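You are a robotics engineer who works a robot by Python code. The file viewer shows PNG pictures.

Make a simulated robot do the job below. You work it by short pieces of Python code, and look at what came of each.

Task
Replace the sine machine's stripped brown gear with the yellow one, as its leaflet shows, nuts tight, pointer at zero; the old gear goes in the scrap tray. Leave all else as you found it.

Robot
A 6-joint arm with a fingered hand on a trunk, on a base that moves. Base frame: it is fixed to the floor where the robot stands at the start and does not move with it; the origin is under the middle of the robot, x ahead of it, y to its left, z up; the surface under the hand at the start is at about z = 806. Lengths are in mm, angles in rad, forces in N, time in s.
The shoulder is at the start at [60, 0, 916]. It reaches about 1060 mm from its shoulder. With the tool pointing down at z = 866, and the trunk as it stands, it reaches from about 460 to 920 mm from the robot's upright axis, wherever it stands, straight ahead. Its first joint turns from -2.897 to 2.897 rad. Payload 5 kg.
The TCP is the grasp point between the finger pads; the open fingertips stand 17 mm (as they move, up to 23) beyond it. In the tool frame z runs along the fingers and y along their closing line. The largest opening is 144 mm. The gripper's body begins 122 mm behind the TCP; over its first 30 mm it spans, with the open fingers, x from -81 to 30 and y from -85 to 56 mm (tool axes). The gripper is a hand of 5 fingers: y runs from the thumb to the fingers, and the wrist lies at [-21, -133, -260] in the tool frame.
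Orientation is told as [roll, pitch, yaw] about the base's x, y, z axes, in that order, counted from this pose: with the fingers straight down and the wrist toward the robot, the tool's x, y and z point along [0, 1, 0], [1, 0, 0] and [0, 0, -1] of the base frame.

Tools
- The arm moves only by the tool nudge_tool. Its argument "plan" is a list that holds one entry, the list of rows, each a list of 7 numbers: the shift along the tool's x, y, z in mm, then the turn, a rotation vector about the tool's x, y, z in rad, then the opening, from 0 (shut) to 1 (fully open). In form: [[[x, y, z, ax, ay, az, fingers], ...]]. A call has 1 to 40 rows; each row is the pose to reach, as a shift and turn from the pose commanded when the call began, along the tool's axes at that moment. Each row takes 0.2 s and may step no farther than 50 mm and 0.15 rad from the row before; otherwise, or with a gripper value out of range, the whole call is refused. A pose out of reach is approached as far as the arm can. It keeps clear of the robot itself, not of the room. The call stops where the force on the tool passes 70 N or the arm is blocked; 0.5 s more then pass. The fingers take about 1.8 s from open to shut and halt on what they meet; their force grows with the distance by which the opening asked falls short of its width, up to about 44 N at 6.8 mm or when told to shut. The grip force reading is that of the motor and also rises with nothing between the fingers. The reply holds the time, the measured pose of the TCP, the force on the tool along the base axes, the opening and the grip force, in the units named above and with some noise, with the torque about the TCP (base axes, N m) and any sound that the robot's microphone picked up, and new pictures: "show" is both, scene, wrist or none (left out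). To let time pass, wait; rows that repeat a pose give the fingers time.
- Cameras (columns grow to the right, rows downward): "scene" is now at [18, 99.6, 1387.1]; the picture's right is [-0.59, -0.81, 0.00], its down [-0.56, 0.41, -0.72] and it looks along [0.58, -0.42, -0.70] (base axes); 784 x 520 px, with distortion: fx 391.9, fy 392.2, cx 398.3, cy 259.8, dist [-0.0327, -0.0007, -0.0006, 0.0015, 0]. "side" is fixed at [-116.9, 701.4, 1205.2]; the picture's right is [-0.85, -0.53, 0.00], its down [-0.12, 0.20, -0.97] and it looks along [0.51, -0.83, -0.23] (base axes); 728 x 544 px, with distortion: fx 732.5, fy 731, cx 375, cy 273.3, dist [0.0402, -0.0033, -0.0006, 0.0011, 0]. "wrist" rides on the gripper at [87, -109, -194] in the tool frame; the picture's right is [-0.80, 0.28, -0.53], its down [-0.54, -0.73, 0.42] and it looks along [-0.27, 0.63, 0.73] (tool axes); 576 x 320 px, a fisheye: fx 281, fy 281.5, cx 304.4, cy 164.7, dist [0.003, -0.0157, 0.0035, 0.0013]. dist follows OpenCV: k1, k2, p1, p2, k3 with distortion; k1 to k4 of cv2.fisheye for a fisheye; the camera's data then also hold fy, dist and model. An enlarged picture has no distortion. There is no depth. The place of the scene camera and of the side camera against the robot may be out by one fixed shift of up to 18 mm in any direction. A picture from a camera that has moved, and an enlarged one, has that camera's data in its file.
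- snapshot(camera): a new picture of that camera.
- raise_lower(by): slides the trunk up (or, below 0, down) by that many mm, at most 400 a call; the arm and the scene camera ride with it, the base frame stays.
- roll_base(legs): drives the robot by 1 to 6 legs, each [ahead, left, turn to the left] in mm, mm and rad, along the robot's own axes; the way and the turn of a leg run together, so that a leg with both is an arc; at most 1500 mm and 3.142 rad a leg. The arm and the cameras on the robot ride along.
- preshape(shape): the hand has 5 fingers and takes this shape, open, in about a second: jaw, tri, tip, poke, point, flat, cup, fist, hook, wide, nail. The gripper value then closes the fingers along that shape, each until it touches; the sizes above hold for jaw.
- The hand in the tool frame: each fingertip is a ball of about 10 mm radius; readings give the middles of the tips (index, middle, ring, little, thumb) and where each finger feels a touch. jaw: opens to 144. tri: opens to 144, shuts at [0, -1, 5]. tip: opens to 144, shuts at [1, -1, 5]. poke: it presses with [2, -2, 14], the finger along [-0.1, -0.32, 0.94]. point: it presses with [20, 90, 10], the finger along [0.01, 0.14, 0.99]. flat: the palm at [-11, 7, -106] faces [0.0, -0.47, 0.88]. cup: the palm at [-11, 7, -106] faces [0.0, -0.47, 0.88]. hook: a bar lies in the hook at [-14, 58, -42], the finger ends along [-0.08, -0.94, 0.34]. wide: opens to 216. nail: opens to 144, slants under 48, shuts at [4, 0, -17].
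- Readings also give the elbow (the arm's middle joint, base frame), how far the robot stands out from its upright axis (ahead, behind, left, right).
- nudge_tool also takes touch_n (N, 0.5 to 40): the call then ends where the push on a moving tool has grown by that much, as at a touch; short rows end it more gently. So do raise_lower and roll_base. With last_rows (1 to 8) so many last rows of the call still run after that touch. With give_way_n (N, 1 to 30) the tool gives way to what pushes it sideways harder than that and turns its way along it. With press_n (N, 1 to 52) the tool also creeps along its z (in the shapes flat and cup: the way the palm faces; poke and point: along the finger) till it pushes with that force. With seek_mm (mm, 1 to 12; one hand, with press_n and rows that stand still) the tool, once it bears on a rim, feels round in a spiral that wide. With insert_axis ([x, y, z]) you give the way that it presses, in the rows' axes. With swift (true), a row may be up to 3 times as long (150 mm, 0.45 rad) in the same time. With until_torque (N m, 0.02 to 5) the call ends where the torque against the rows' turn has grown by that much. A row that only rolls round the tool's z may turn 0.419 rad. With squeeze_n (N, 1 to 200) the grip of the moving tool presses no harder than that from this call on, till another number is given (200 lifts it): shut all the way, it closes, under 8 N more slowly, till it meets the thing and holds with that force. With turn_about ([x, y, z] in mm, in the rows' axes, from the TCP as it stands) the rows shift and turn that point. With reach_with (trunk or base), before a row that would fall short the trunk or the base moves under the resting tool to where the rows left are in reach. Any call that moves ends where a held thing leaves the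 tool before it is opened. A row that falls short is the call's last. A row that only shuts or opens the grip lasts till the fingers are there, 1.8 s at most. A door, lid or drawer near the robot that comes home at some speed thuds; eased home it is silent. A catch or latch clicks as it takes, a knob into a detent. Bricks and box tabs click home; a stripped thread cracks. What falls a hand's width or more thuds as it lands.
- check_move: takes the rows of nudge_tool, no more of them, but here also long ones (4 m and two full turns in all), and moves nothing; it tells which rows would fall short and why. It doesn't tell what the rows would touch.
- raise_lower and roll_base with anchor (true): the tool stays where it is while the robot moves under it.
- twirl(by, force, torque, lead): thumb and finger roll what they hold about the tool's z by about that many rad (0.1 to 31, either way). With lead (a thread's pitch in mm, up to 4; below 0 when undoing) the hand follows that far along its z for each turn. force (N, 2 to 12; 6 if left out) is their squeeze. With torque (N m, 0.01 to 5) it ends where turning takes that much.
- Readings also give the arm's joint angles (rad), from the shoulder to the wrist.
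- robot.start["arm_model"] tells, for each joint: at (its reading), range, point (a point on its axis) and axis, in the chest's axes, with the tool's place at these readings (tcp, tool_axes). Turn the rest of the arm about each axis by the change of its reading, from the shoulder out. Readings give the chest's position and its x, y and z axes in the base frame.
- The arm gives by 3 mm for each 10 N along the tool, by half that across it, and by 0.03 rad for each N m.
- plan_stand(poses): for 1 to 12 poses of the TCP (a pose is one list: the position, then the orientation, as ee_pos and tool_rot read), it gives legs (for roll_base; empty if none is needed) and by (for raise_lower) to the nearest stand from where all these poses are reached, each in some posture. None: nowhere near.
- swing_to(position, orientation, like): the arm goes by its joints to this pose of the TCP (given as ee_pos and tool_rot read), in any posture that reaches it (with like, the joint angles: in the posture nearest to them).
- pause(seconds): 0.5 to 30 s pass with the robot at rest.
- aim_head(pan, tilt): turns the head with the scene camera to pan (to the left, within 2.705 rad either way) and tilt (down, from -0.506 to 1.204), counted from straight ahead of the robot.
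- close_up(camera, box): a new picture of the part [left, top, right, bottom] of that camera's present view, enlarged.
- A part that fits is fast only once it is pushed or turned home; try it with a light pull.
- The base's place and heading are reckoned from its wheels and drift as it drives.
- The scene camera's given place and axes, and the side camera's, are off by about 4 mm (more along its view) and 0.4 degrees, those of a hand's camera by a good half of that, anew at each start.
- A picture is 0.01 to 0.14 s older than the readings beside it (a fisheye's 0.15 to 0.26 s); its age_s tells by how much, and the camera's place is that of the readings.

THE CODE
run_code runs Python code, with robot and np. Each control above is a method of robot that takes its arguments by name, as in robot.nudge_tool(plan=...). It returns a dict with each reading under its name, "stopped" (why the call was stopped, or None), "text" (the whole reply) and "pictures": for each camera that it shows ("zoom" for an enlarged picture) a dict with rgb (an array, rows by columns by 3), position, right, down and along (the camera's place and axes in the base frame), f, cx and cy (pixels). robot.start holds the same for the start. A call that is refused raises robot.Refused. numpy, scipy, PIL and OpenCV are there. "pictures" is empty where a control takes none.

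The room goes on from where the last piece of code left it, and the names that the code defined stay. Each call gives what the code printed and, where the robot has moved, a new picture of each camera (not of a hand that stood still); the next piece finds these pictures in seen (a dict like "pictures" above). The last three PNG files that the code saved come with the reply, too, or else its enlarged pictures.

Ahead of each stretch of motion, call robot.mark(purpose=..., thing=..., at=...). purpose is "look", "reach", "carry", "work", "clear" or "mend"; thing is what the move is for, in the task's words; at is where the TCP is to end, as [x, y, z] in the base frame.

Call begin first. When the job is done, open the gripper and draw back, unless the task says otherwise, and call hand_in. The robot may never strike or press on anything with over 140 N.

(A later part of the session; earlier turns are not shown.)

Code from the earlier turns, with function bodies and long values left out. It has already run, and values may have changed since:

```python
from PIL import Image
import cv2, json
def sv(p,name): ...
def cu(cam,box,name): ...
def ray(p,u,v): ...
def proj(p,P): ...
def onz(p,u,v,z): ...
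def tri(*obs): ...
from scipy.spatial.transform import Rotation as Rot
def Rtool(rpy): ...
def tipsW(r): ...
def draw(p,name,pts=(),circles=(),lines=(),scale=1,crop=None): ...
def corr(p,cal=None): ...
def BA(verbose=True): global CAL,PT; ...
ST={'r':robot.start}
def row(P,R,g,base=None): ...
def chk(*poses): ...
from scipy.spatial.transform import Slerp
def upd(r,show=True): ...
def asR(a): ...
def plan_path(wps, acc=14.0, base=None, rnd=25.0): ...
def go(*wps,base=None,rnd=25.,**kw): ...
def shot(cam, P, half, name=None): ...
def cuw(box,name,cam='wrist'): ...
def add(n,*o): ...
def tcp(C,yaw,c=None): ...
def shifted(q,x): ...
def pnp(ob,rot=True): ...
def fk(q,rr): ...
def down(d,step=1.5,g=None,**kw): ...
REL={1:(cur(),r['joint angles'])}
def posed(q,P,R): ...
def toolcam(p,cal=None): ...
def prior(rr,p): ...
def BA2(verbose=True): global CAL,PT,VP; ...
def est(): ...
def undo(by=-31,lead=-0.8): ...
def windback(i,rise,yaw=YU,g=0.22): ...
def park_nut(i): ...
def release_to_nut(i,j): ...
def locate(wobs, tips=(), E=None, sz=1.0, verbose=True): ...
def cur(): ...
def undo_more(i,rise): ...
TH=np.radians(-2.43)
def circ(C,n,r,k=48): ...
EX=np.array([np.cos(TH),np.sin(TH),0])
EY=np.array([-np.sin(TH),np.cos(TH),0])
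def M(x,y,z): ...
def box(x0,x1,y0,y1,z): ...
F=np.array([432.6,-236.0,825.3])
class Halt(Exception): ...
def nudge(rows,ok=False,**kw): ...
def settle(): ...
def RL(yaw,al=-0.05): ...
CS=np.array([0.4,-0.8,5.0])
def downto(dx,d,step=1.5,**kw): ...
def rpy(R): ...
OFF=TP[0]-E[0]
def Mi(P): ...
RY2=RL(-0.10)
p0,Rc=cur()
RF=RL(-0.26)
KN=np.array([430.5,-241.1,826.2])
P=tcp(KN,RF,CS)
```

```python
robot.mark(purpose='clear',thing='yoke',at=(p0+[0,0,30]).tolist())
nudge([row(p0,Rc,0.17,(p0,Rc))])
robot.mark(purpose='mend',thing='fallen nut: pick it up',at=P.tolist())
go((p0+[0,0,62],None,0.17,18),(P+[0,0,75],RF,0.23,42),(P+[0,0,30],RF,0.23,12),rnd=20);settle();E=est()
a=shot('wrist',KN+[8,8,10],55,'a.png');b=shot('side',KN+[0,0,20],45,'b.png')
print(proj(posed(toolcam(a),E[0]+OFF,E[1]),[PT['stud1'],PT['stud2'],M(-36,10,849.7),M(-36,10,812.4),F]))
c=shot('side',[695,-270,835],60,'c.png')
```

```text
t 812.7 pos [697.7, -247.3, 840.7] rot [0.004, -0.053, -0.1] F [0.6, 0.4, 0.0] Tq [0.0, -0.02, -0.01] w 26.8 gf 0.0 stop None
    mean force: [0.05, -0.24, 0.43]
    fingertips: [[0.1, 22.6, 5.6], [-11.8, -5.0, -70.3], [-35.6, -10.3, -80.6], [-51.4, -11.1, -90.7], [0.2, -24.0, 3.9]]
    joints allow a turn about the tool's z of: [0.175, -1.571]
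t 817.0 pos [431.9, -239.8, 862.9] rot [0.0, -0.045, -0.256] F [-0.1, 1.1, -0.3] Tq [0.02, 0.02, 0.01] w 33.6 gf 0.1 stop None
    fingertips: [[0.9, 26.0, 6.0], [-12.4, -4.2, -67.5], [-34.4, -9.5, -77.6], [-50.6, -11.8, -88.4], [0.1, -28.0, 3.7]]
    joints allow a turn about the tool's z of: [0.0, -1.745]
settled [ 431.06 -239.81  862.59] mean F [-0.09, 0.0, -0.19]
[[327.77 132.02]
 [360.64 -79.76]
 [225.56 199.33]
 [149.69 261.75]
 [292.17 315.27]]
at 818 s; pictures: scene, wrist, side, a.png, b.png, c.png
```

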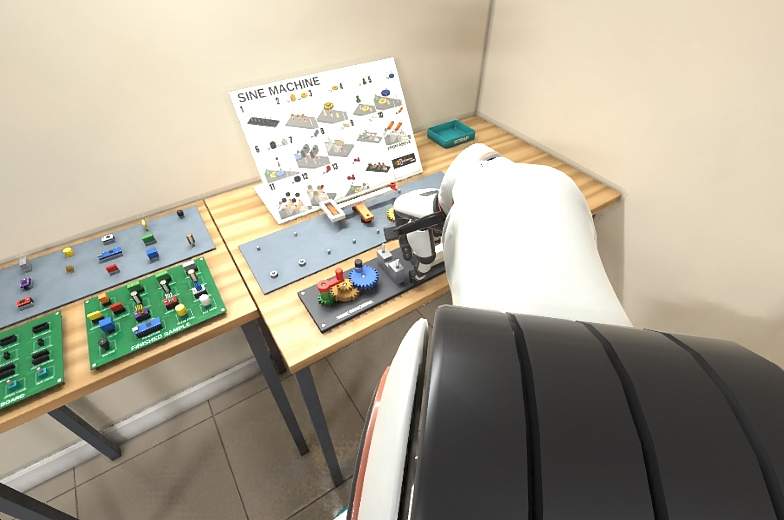

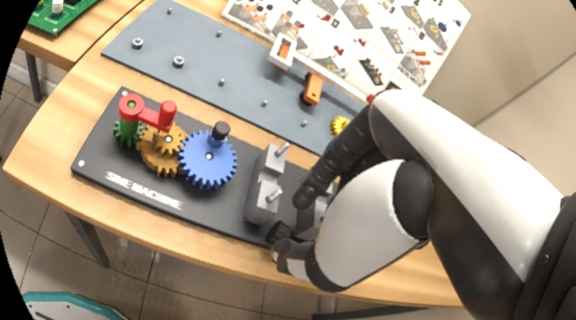

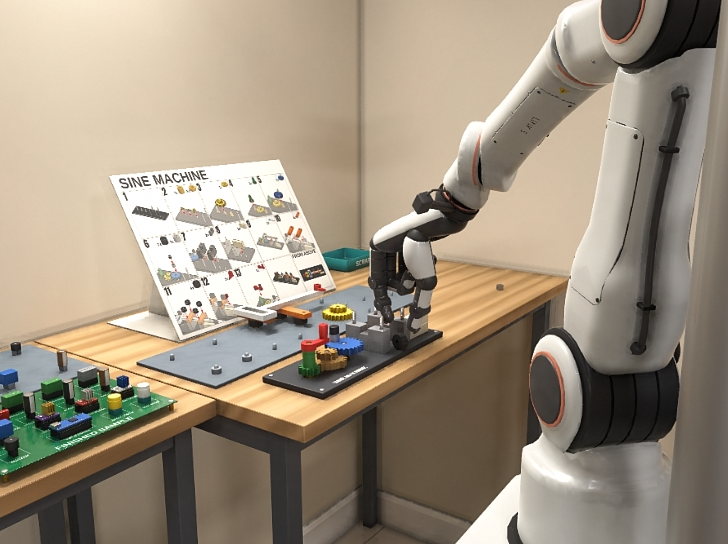

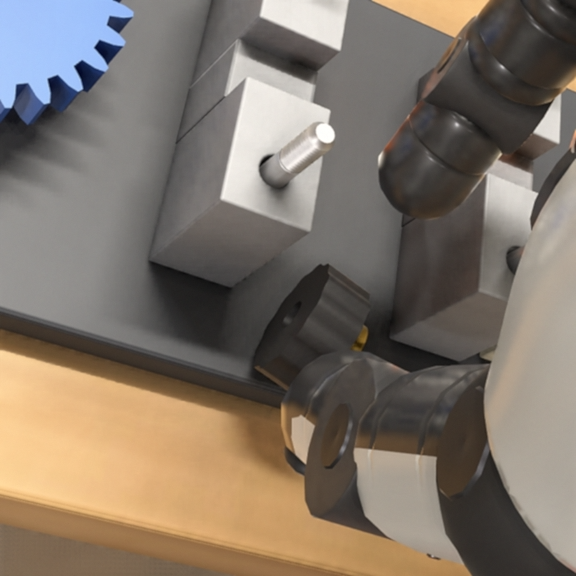

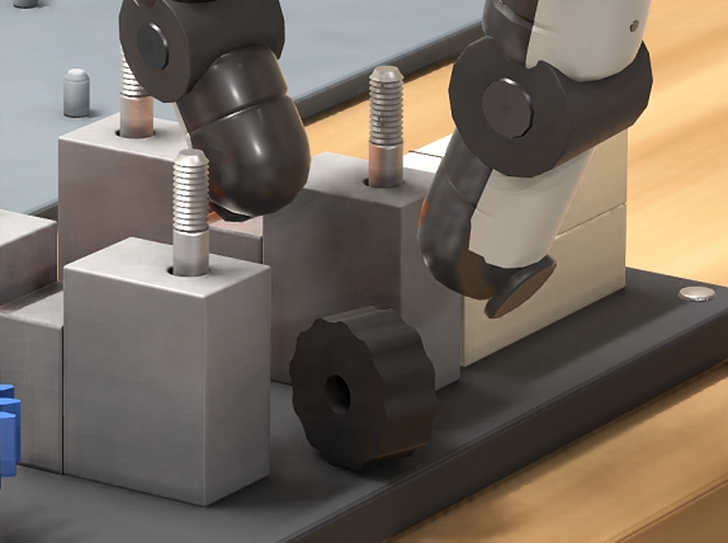

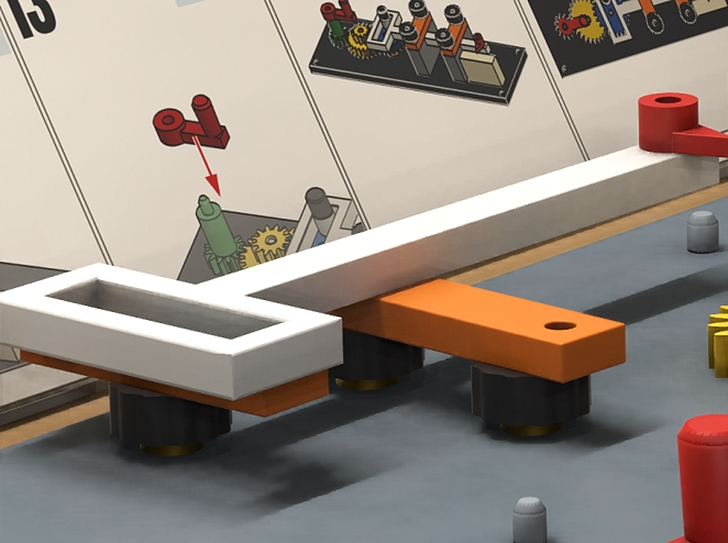

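```python
TP=locate([('stud1',a,325,133),(M(-36,10,849.7),a,220,201),(M(-36,10,812.4),a,150,261)],[],E);print(TP[0]);OFF=TP[0]-E[0]
print('F',tri((posed(toolcam(a),*TP),292,313),(corr(b),338,394)))
r=go((P+[0,0.3,20],RF,0.23,5),(P+[0,0.3,0],RF,0.23,4),base=TP,rnd=3,touch_n=3);settle();E=est()
a=shot('wrist',KN+[0,0,5],45,'a.png');b=shot('side',KN+[0,0,10],35,'b.png');c=shot('scene',KN+[0,0,10],45,'c.png')
```

```text
shift [-0.02  0.1   0.51] [0.69 0.52 0.04] res [-0.17 -0.14  1.83 -0.66 -1.76  0.82]
[ 431.08 -240.13  863.16]
F (array([ 433.18, -236.66,  825.08]), array([0.23, 0.23]))
t 819.5 pos [429.2, -239.8, 828.2] rot [-0.002, -0.051, -0.265] F [-0.1, 0.3, 0.8] Tq [-0.01, -0.03, -0.01] w 33.6 gf 0.1 stop None
    fingertips: [[0.9, 26.0, 6.0], [-12.4, -4.2, -67.5], [-34.4, -9.5, -77.6], [-50.6, -11.8, -88.4], [0.1, -28.0, 3.7]]
    joints allow a turn about the tool's z of: [0.0, -1.745]
settled [ 429.69 -240.57  830.3 ] mean F [0.08, 0.14, 0.32]
at 820 s; pictures: scene, wrist, side, a.png, b.png, c.png
```

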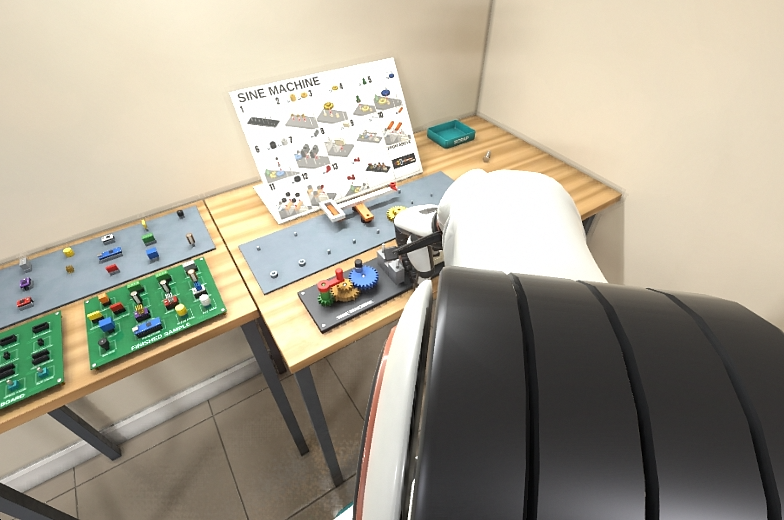

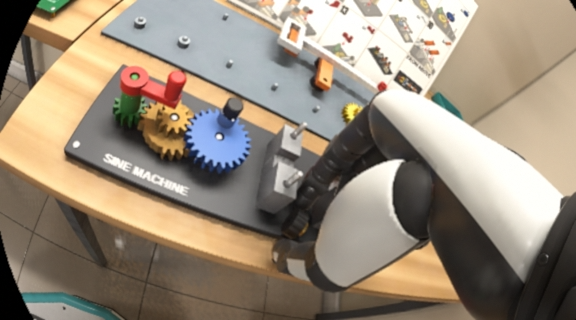

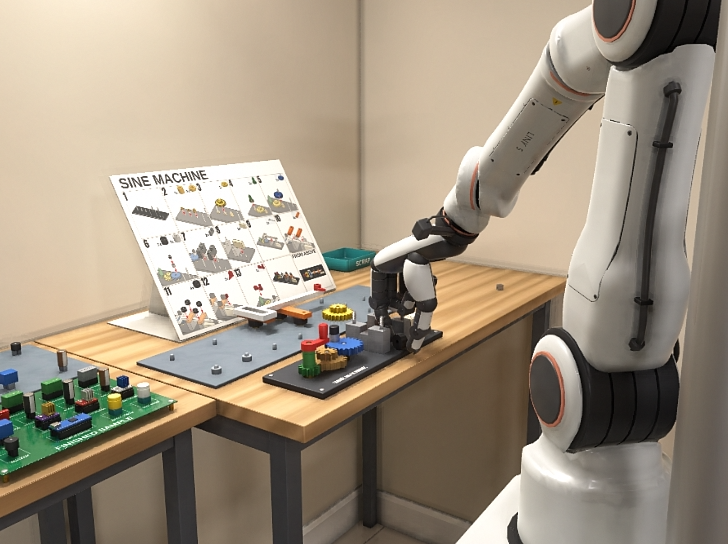

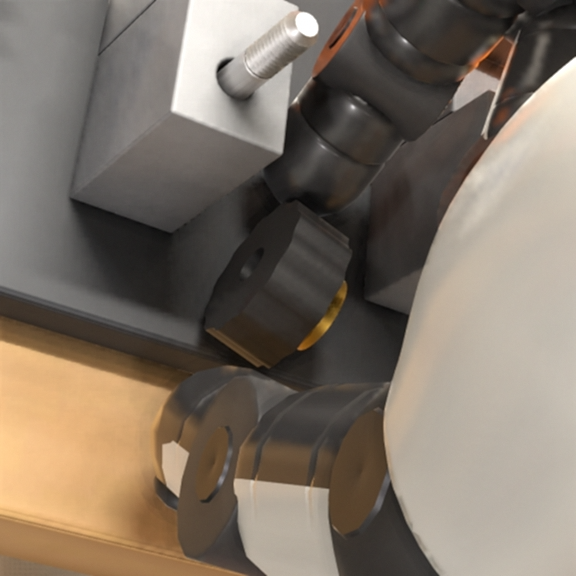

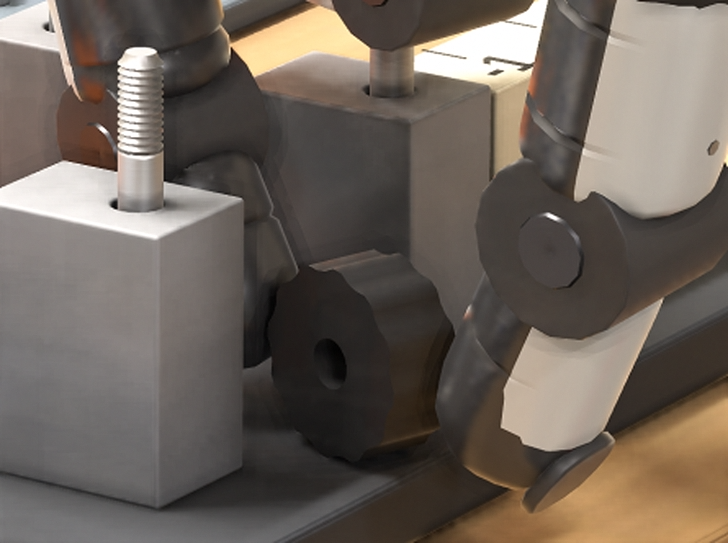

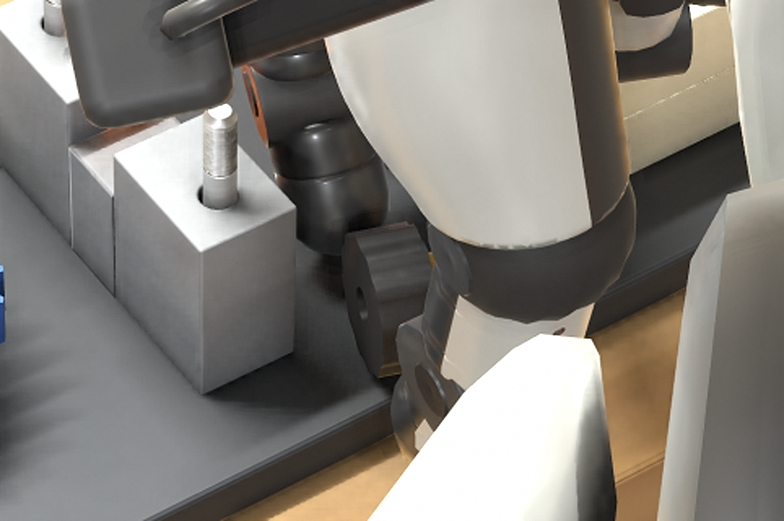

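```python
p0,Rc=cur();q=p0+[1.5,-1.0,0.3]
r=nudge([row(q,Rc,0.23,(p0,Rc)),row(q,Rc,0.0,(p0,Rc))],squeeze_n=15)
a=shot('wrist',KN+[0,0,5],45,'a.png');b=shot('side',KN+[0,0,10],35,'b.png')
```

```text
t 821.5 pos [432.1, -241.6, 829.3] rot [-0.002, -0.055, -0.262] F [0.2, -0.1, -0.2] Tq [-0.01, -0.02, 0.0] w 21.6 gf 14.5 stop None
    fingertips: [[1.9, 18.8, 5.5], [-12.3, -5.0, -75.1], [-35.2, -9.6, -85.1], [-51.2, -9.6, -94.2], [-0.6, -21.7, 3.6]]
    touch: [[1.3, 12.0, 4.9], -, -, -, [0.4, -13.8, 4.4]]
    joints allow a turn about the tool's z of: [0.0, -1.745]
at 821 s; pictures: scene, wrist, side, a.png, b.png
```

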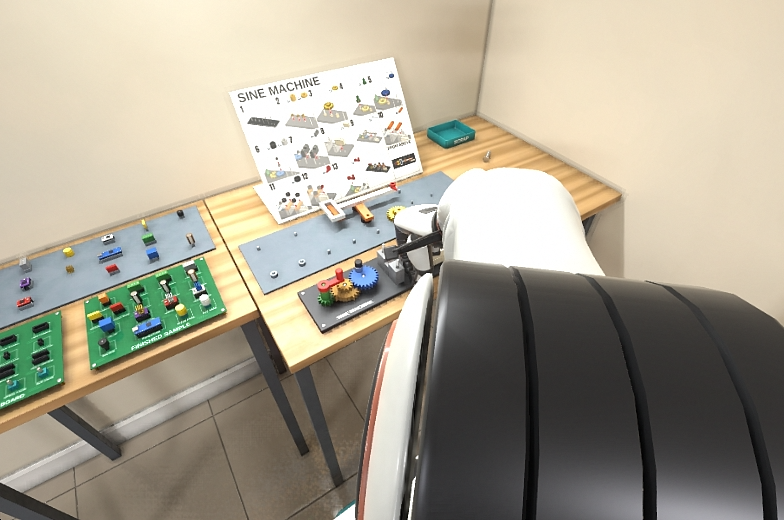

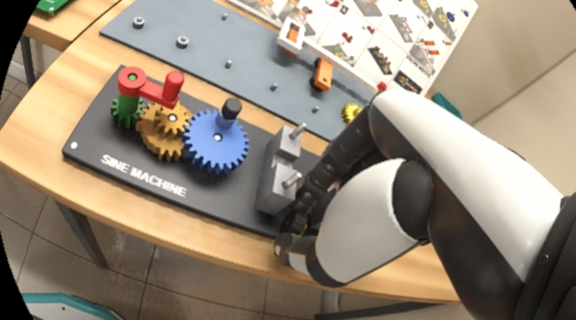

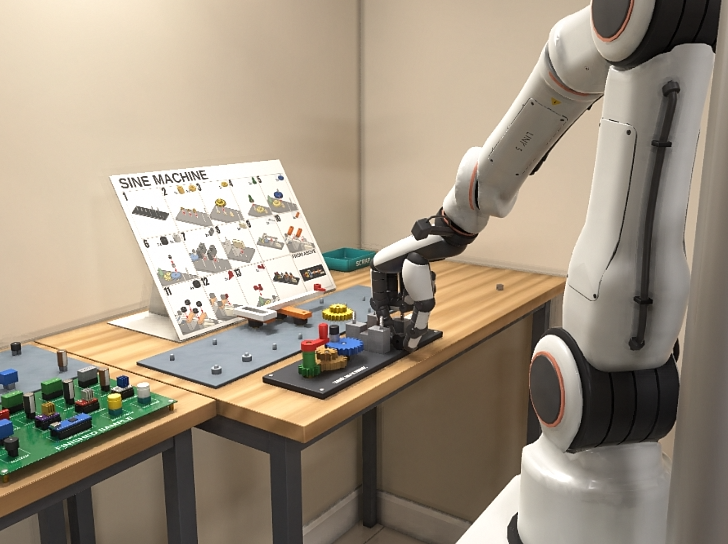

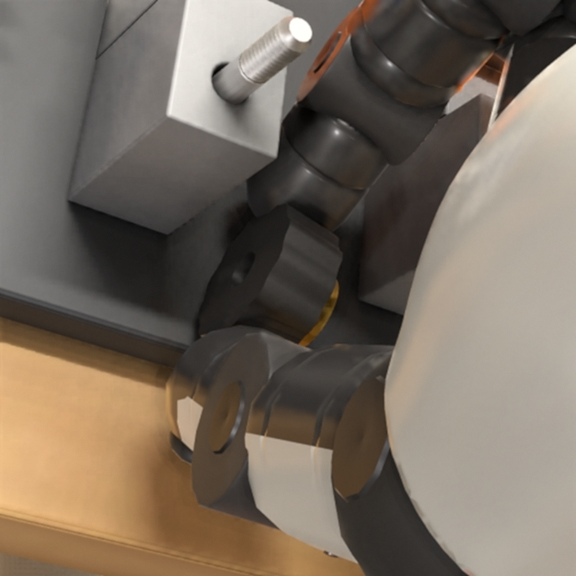

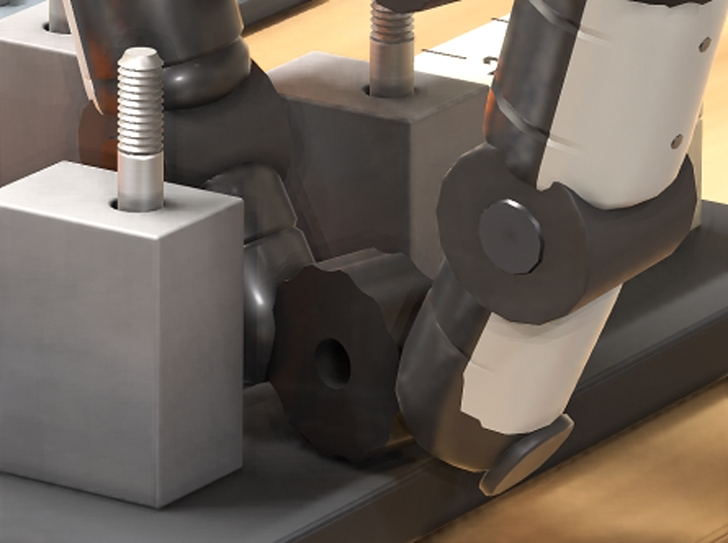

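```python
p0,Rc=cur()
RT=RL(-1.3)@Rot.from_rotvec([0,0.86,0]).as_matrix()
if RT[2,0]<0: RT=RL(-1.3)@Rot.from_rotvec([0,-0.86,0]).as_matrix()
print(RT)
P=tcp([668,-120,820.5],RT,CS);print(P)
t=chk((p0+[0,0,75],rpy(Rc)),(P+[-20,0,70],rpy(RT)),(P,rpy(RT)));print(t)
assert t.startswith('every row')
robot.mark(purpose='mend',thing='fallen nut: stand it on the mat',at=P.tolist())
r=go((p0+[0,0,40],None,0,8),(p0+[0,0,80],None,0,18),(P+[-20,0,70],RT,0,32),(P+[0,0,12],RT,0,15),rnd=15);settle()
a=shot('wrist',P,50,'a.png');b=shot('side',P+[-30,0,15],60,'b.png')
```

```text
[[ 0.62  0.27  0.74]
 [ 0.21 -0.96  0.17]
 [ 0.76  0.05 -0.65]]
[ 664.27 -121.71  823.5 ]
would fall short: row 2, 3 (row 2: the arm can't take that pose from this posture; short by 79.0 mm and 0.419 rad; another posture of the arm reaches the last pose; with reach_with the robot looks for a place from which the rows are in reach)
fingertips at the last pose, as now bent (base frame): [[675.0, -140.0, 821.0], [601.0, -134.0, 863.0], [577.0, -136.0, 853.0], [561.0, -140.0, 846.0], [662.0, -101.0, 820.0]]
Traceback (most recent call last):
  File "code68", line 8, in <module>
    assert t.startswith('every row')
           ~~~~~~~~~~~~^^^^^^^^^^^^^
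AssertionError
at 821 s; pictures: scene, wrist, side
```

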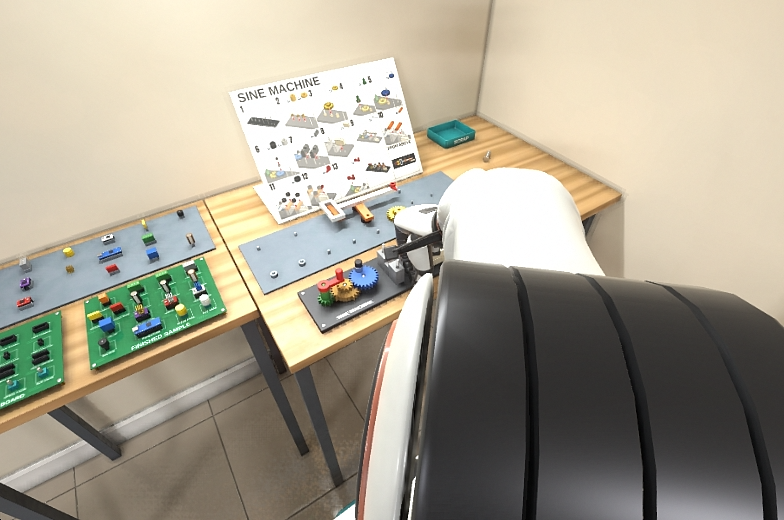

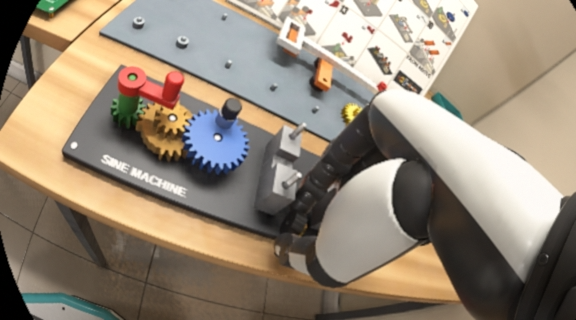

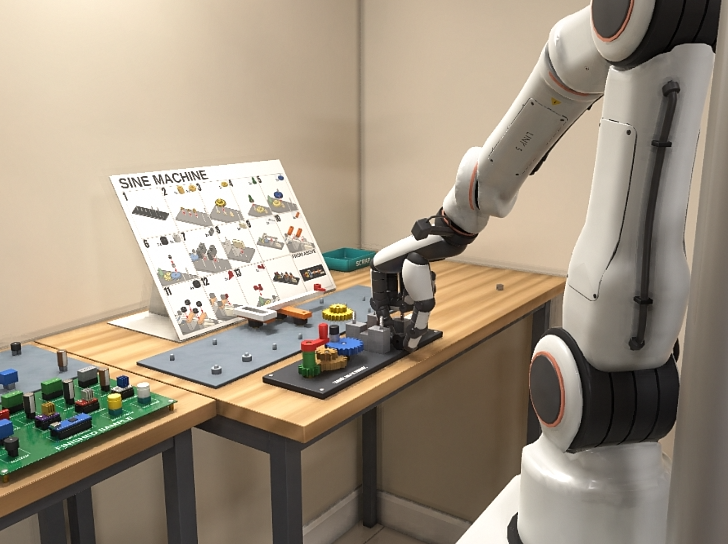

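```python
IDX=[0,1,3,4,5,6]
def ik(P,R,q0):
    q=np.array(q0,float);rr=ST['r']
    for it in range(30):
        p,Rq=fk(q,rr);e=np.r_[P-p,Rot.from_matrix(R@Rq.T).as_rotvec()*200]
        if np.linalg.norm(e)<0.2: break
        J=np.zeros((6,6))
        for k,i in enumerate(IDX):
            d=q.copy();d[i]+=1e-4;p2,R2_=fk(d,rr);J[:,k]=np.r_[p2-p,Rot.from_matrix(R2_@Rq.T).as_rotvec()*200]/1e-4
        dq=np.linalg.solve(J.T@J+25*np.eye(6),J.T@e);q[IDX]+=dq*min(1,0.3/np.abs(dq).max())
    return q,np.linalg.norm(e)
def track(poses,q0=None,n=12):
    q=np.array(ST['r']['joint angles'] if q0 is None else q0);P0,Ra=fk(q,ST['r']);Q=[q];worst=0
    for P,R in poses:
        sl=Slerp([0,1],Rot.from_matrix([Ra,R]))
        for t in np.linspace(0,1,n+1)[1:]:
            q,e=ik(P0+(np.array(P)-P0)*t,sl(t).as_matrix(),q);Q.append(q);worst=max(worst,e)
        P0,Ra=np.array(P),R
    return np.array(Q)[:,IDX],worst
for yaw in (-1.8,-1.55,-1.3,-1.0,-0.6,-0.26,0.1):
    RT=RL(yaw)@Rot.from_rotvec([0,0.86,0]).as_matrix()
    if RT[2,0]<0: RT=RL(yaw)@Rot.from_rotvec([0,-0.86,0]).as_matrix()
    P=tcp([668,-120,820.5],RT,CS)
    Q,w=track([(p0+[0,0,75],Rc),(P+[-20,0,70],RT),(P,RT)])
    print(yaw,'end',Q[-1],'min',Q.min(0),'max',Q.max(0),round(w,1))
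```

```text
-1.8 end [-0.15  0.27  2.14 -1.76  1.11  3.02] min [-0.16 -0.39  2.14 -1.76  0.22 -1.24] max [0.78 0.27 2.45 0.59 1.15 3.02] 0.2
-1.55 end [-0.04  0.16  2.28 -2.    0.83  3.17] min [-0.04 -0.36  2.27 -2.    0.15 -1.24] max [0.78 0.16 2.43 0.59 0.83 3.17] 0.1
-1.3 end [ 0.12  0.11  2.35 -2.43  0.57  3.47] min [ 0.12 -0.34  2.27 -2.43  0.04 -1.24] max [0.78 0.11 2.4  0.63 0.77 3.47] 0.2
-1.0 end [ 0.32  0.12  2.34  2.81  0.44 -2.04] min [ 0.32 -0.34  2.27  0.35  0.22 -2.04] max [ 0.78  0.12  2.39  2.81  0.77 -0.74] 0.2
-0.6 end [ 0.53  0.25  2.15  1.67  0.73 -1.45] min [ 0.53 -0.34  2.15  0.35  0.57 -1.45] max [ 0.78  0.25  2.39  1.67  0.77 -1.  ] 0.1
-0.26 end [ 0.61  0.43  1.89  1.16  1.06 -1.39] min [ 0.61 -0.34  1.89  0.35  0.57 -1.39] max [ 0.78  0.43  2.39  1.16  1.12 -1.06] 0.1
0.1 end [ 0.62  0.64  1.54  0.77  1.44 -1.46] min [ 0.62 -0.34  1.54  0.35  0.57 -1.46] max [ 0.78  0.64  2.39  0.77  1.52 -1.06] 0.1
at 821 s; pictures: none, as the robot has not moved
```

```python
RT=RL(-0.6)@Rot.from_rotvec([0,0.86,0]).as_matrix()
if RT[2,0]<0: RT=RL(-0.6)@Rot.from_rotvec([0,-0.86,0]).as_matrix()
P=tcp([664,-70,820.5],RT,CS);print(P)
t=chk((p0+[0,0,80],rpy(Rc)),(P+[-15,-10,85],rpy(RT)),(P,rpy(RT)));print(t)
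assert t.startswith('every row')
robot.mark(purpose='mend',thing='fallen nut: stand it on the mat',at=P.tolist())
r=go((p0+[0,0,40],None,0,8),(p0+[0,0,85],None,0,18),(P+[-15,-10,85],RT,0,32),(P+[0,0,12],RT,0,15),rnd=15);settle()
a=shot('wrist',P,50,'a.png');b=shot('side',P+[-10,-30,15],60,'b.png')
```

```text
[662.25 -73.71 823.5 ]
every row is in reach
fingertips at the last pose, as now bent (base frame): [[682.0, -82.0, 821.0], [621.0, -125.0, 863.0], [604.0, -141.0, 852.0], [595.0, -155.0, 846.0], [647.0, -60.0, 820.0]]
t 827.3 pos [663.3, -75.1, 835.2] rot [0.855, -0.048, -0.604] F [0.4, 0.0, -0.5] Tq [-0.02, 0.0, -0.03] w 20.5 gf 14.9 stop None
    fingertips: [[0.8, 17.9, 4.9], [-12.3, -3.1, -83.1], [-35.5, -6.2, -93.5], [-52.5, -8.5, -99.8], [2.2, -22.3, 4.0]]
    touch: [[0.8, 11.4, 5.6], -, -, -, [0.6, -14.1, 4.4]]
    joints allow a turn about the tool's z of: [0.175, -1.571]
settled [662.49 -75.11 836.54] mean F [0.08, 0.14, -0.12]
at 828 s; pictures: scene, wrist, side, a.png, b.png
```

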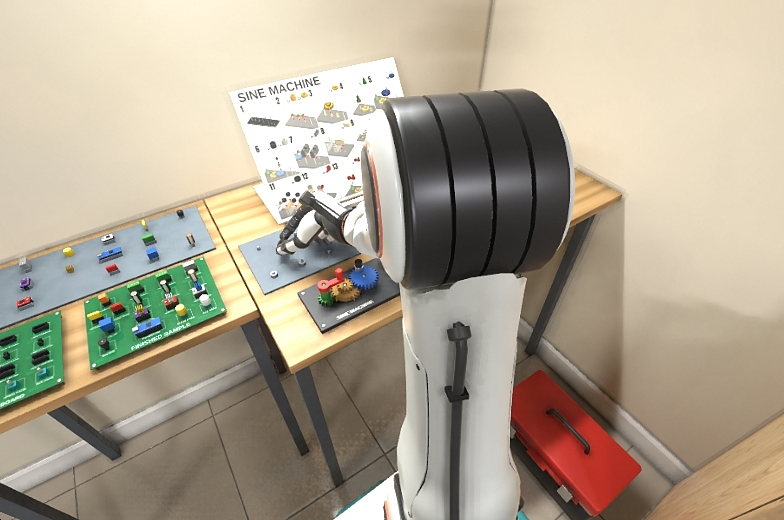

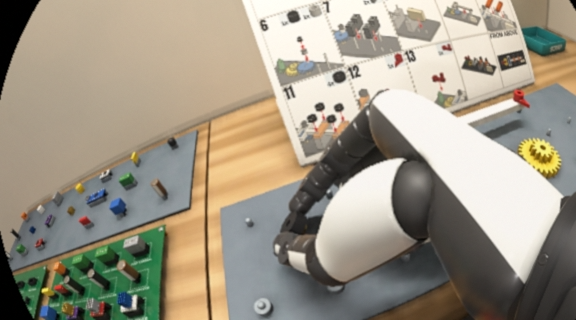

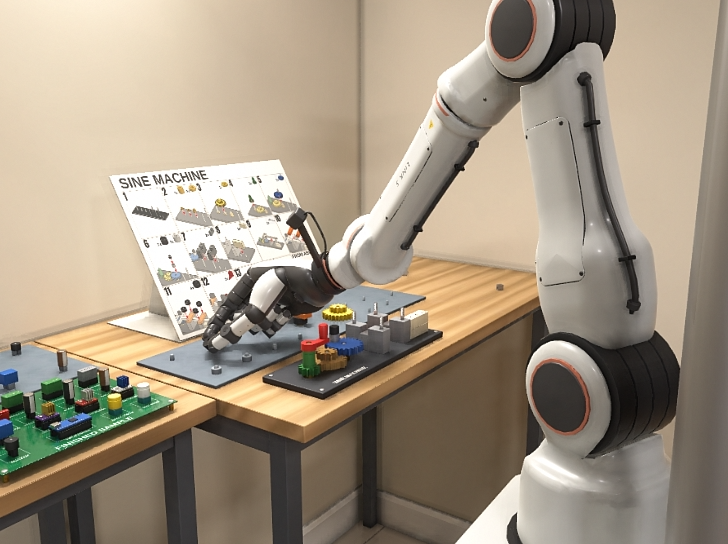

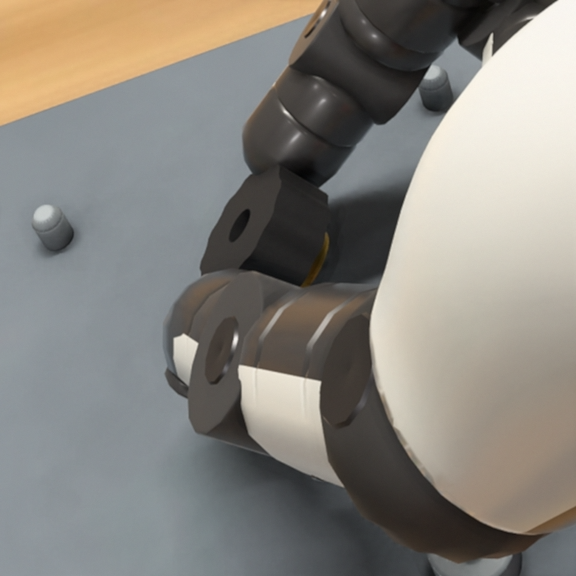

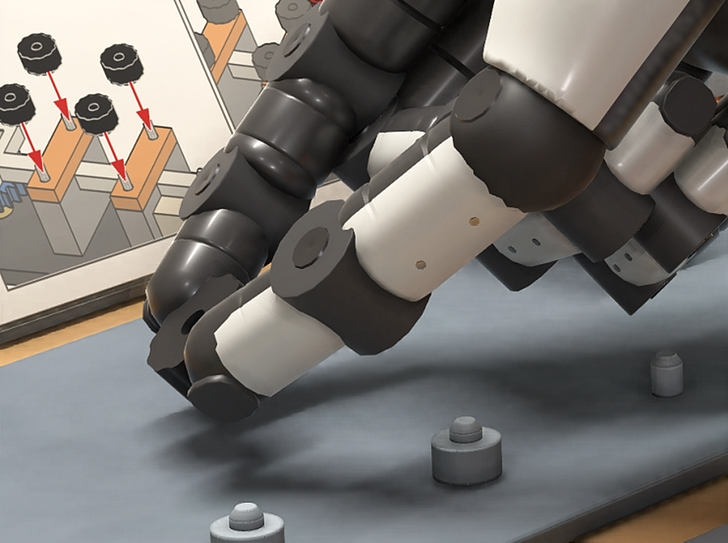

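```python
r=downto([0,0],15,step=2,touch_n=2);print(cur()[0])
b=shot('side',P+[-10,-30,15],60,'b.png')
```

```text
t 829.9 pos [661.4, -74.5, 824.2] rot [0.855, -0.047, -0.604] F [-0.3, 0.0, 0.2] Tq [0.0, -0.04, -0.06] w 20.6 gf 15.2 stop stopped in row 8: the force on the tool changed by as much as was asked; the commanded pose now lies on the row's line, as far along as the tool got
    fingertips: [[0.8, 18.5, 6.4], [-12.3, -3.1, -83.1], [-35.5, -6.2, -93.5], [-52.5, -8.5, -99.8], [2.2, -22.3, 4.0]]
    touch: [[0.9, 11.3, 4.4], -, -, -, [0.5, -14.5, 3.9]]
    joints allow a turn about the tool's z of: [0.175, -1.396]
    stopped in row 8: the force on the tool changed by as much as was asked; the commanded pose now lies on the row's line, as far along as the tool got
[662.19 -74.74 824.71]
at 830 s; pictures: scene, wrist, side, b.png
```

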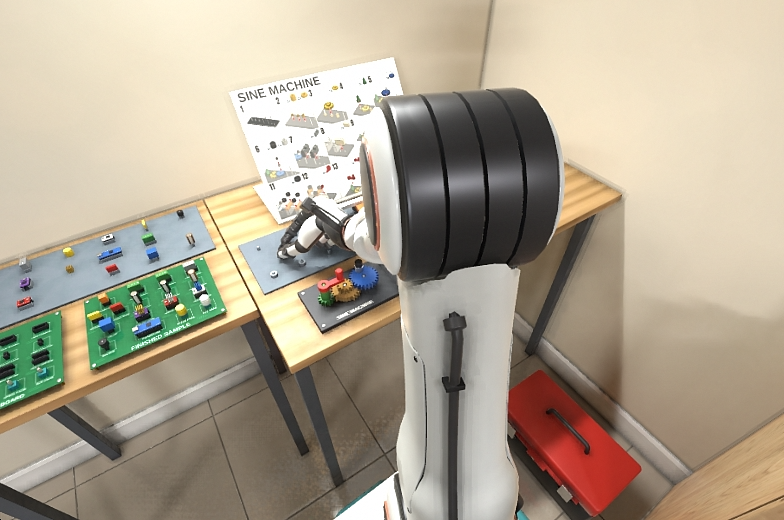

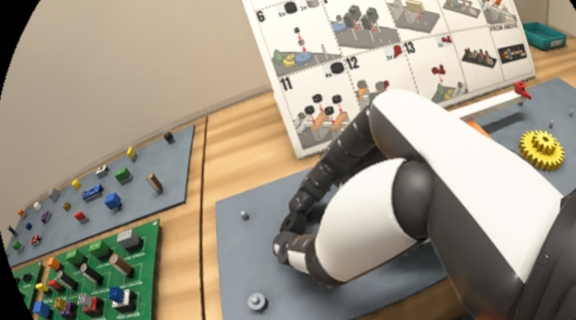

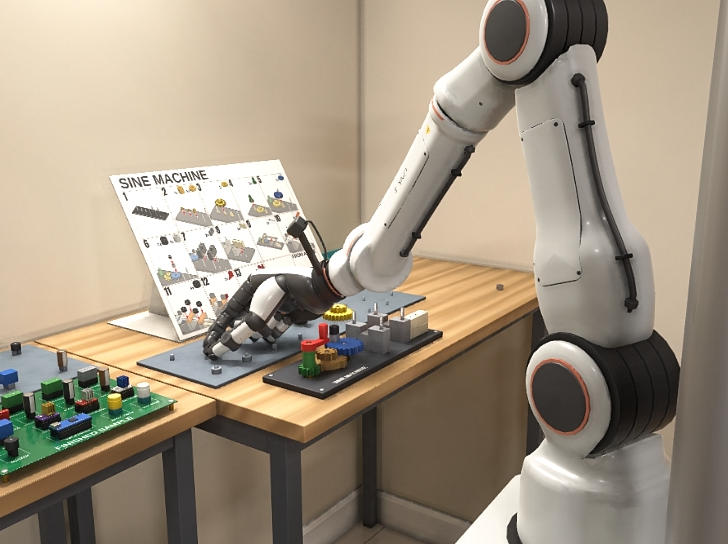

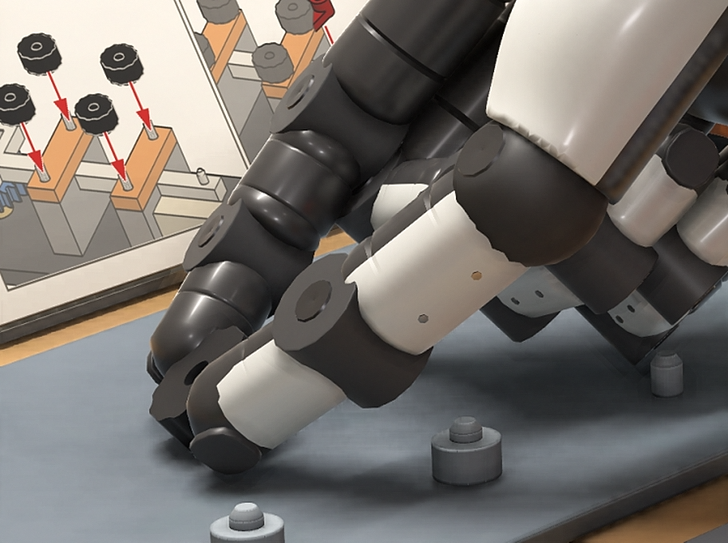

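```python
p0,Rc=cur()
robot.mark(purpose='clear',thing='fallen nut',at=(p0+[0,0,40]).tolist())
nudge([row(p0+[0,0,1],Rc,0.26,(p0,Rc))]);settle()
a=shot('wrist',P,50,'a.png');b=shot('side',P+[0,0,0],35,'b.png')
```

```text
t 830.6 pos [663.4, -75.1, 824.1] rot [0.855, -0.047, -0.604] F [1.1, 0.3, 0.6] Tq [0.0, 0.01, -0.02] w 23.5 gf 0.1 stop None
    fingertips: [[0.7, 20.6, 5.2], [-12.3, -3.1, -83.1], [-35.5, -6.2, -93.5], [-52.5, -8.5, -99.8], [1.0, -24.2, 4.4]]
    touch: [[0.7, 12.0, 4.8], -, -, -, [1.0, -13.8, 4.6]]
    joints allow a turn about the tool's z of: [0.175, -1.396]
settled [662.82 -74.6  825.05] mean F [0.01, -0.27, 0.04]
at 831 s; pictures: scene, wrist, side, a.png, b.png
```

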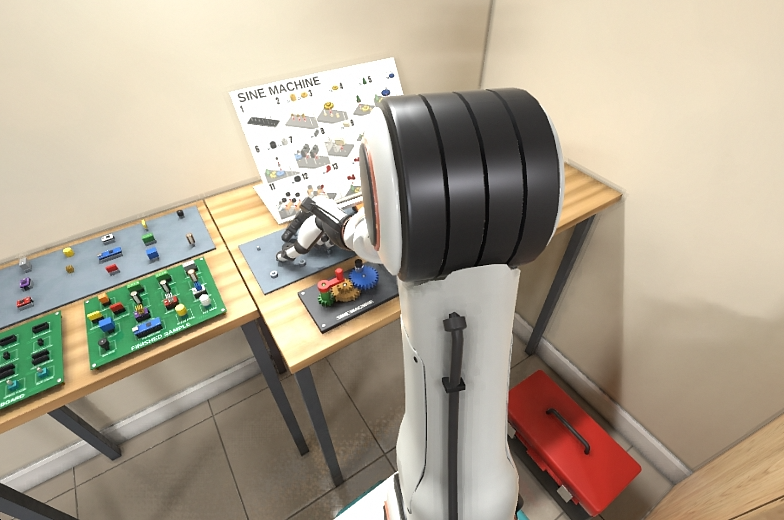

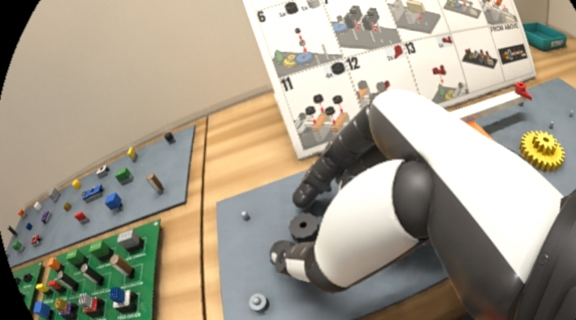

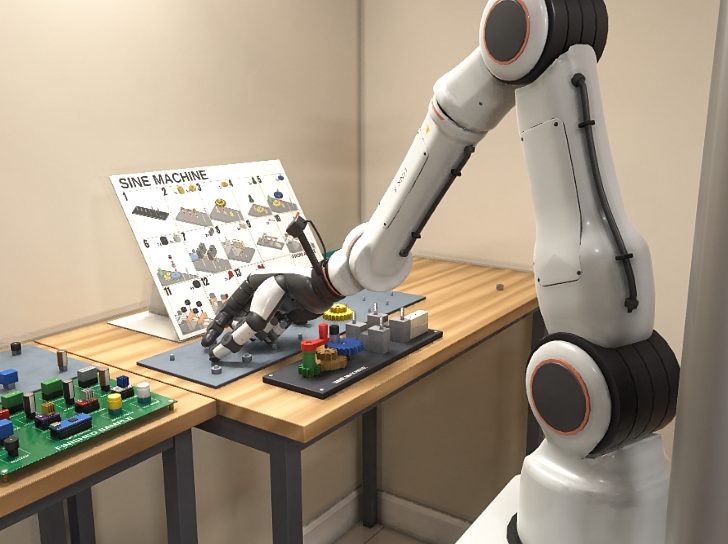

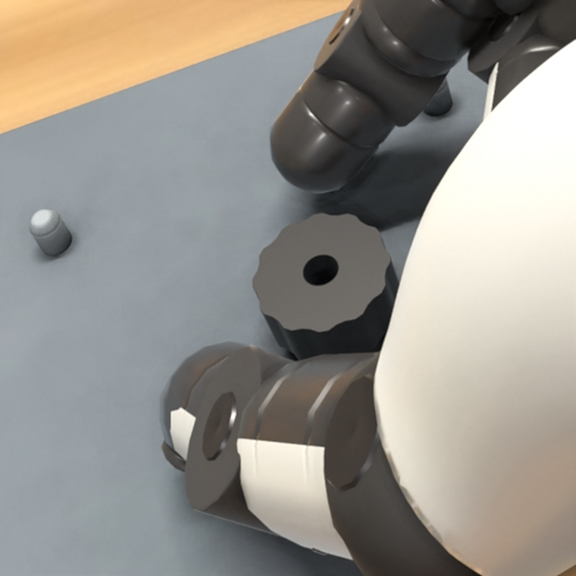

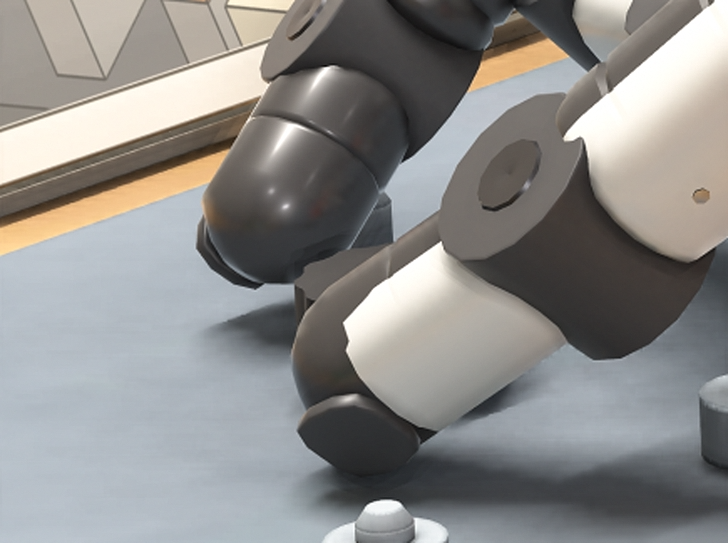

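```python
p0,Rc=cur()
RB=RL(TH,-0.03)
BL=M(0,61.5,833.3)
P=tcp(BL,RB,CS);print(P)
t=chk((p0+[0,0,70],rpy(Rc)),(P+[0,0,85],rpy(RB)),(P,rpy(RB)));print(t.split('\n')[0]);assert t.startswith('every row')
robot.mark(purpose='reach',thing='blue gear',at=P.tolist())
go((p0+[0,0,75],None,0.27,18),(P+[0,0,85],RB,0.49,40),(P+[0,0,40],RB,0.49,14),rnd=20);settle();E=est()
def rect(q,C,half,name=None,res=8.,marks=(),grid=10):
    # picture laid flat on the level plane through C; up = machine x, left = machine y
    n=int(2*half*res);g=(np.arange(n)+.5)/res-half
    W=np.array(C)[None,None]-g[:,None,None]*EX-g[None,:,None]*EY
    uv=proj(q,W.reshape(-1,3)).reshape(n,n,2).astype(np.float32)
    im=cv2.remap(q['rgb'],uv[...,0],uv[...,1],cv2.INTER_CUBIC)
    px=lambda P:tuple(int(round(16*((half-(np.array(P)-C)@e)*res-.5))) for e in (EY,EX))
    for m in marks:
        if isinstance(m,tuple): cv2.circle(im,px(m[0]),int(m[1]*res*16),(0,255,255),1,cv2.LINE_AA,4)
        else: cv2.circle(im,px(m),24,(255,0,255),-1,cv2.LINE_AA,4)
    if name: Image.fromarray(im).save(name)
    return im
def unrect(C,half,u,v,res=8.): return np.array(C)+(half-(v+.5)/res)*EX+(half-(u+.5)/res)*EY
def teeth(C,r,n,ph): return [np.array(C)+r*(np.cos(np.radians(ph+k*360/n))*EX+np.sin(np.radians(ph+k*360/n))*EY) for k in range(n)]
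a=shot('wrist',M(0,85,838),75,'a.png');b=shot('side',M(0,100,835),45,'b.png');c=shot('scene',M(0,100,835),50,'c.png')
print(proj(posed(toolcam(a),E[0]+OFF,E[1]),[PT['green'],PT['handle'],M(0,102,837.3),M(0,61.5,836.5),PT['cap']]))
```

```text
[ 479.88 -158.35  838.32]
every row is in reach
t 835.1 pos [478.9, -160.3, 878.5] rot [0.002, -0.035, -0.044] F [-0.1, -0.4, 0.0] Tq [0.03, 0.03, 0.02] w 67.6 gf 0.1 stop None
    fingertips: [[0.6, 44.9, 5.6], [-12.0, -4.6, -66.8], [-34.8, -9.8, -79.1], [-52.1, -12.4, -88.0], [0.1, -46.0, 4.8]]
    joints allow a turn about the tool's z of: [0.175, -1.745]
settled [ 478.93 -159.53  878.56] mean F [0.05, -0.06, 0.15]
[[157.09 117.66]
 [294.52 155.22]
 [261.34 226.85]
 [376.27 293.76]
 [433.82 216.98]]
at 836 s; pictures: scene, wrist, side, a.png, b.png, c.png
```

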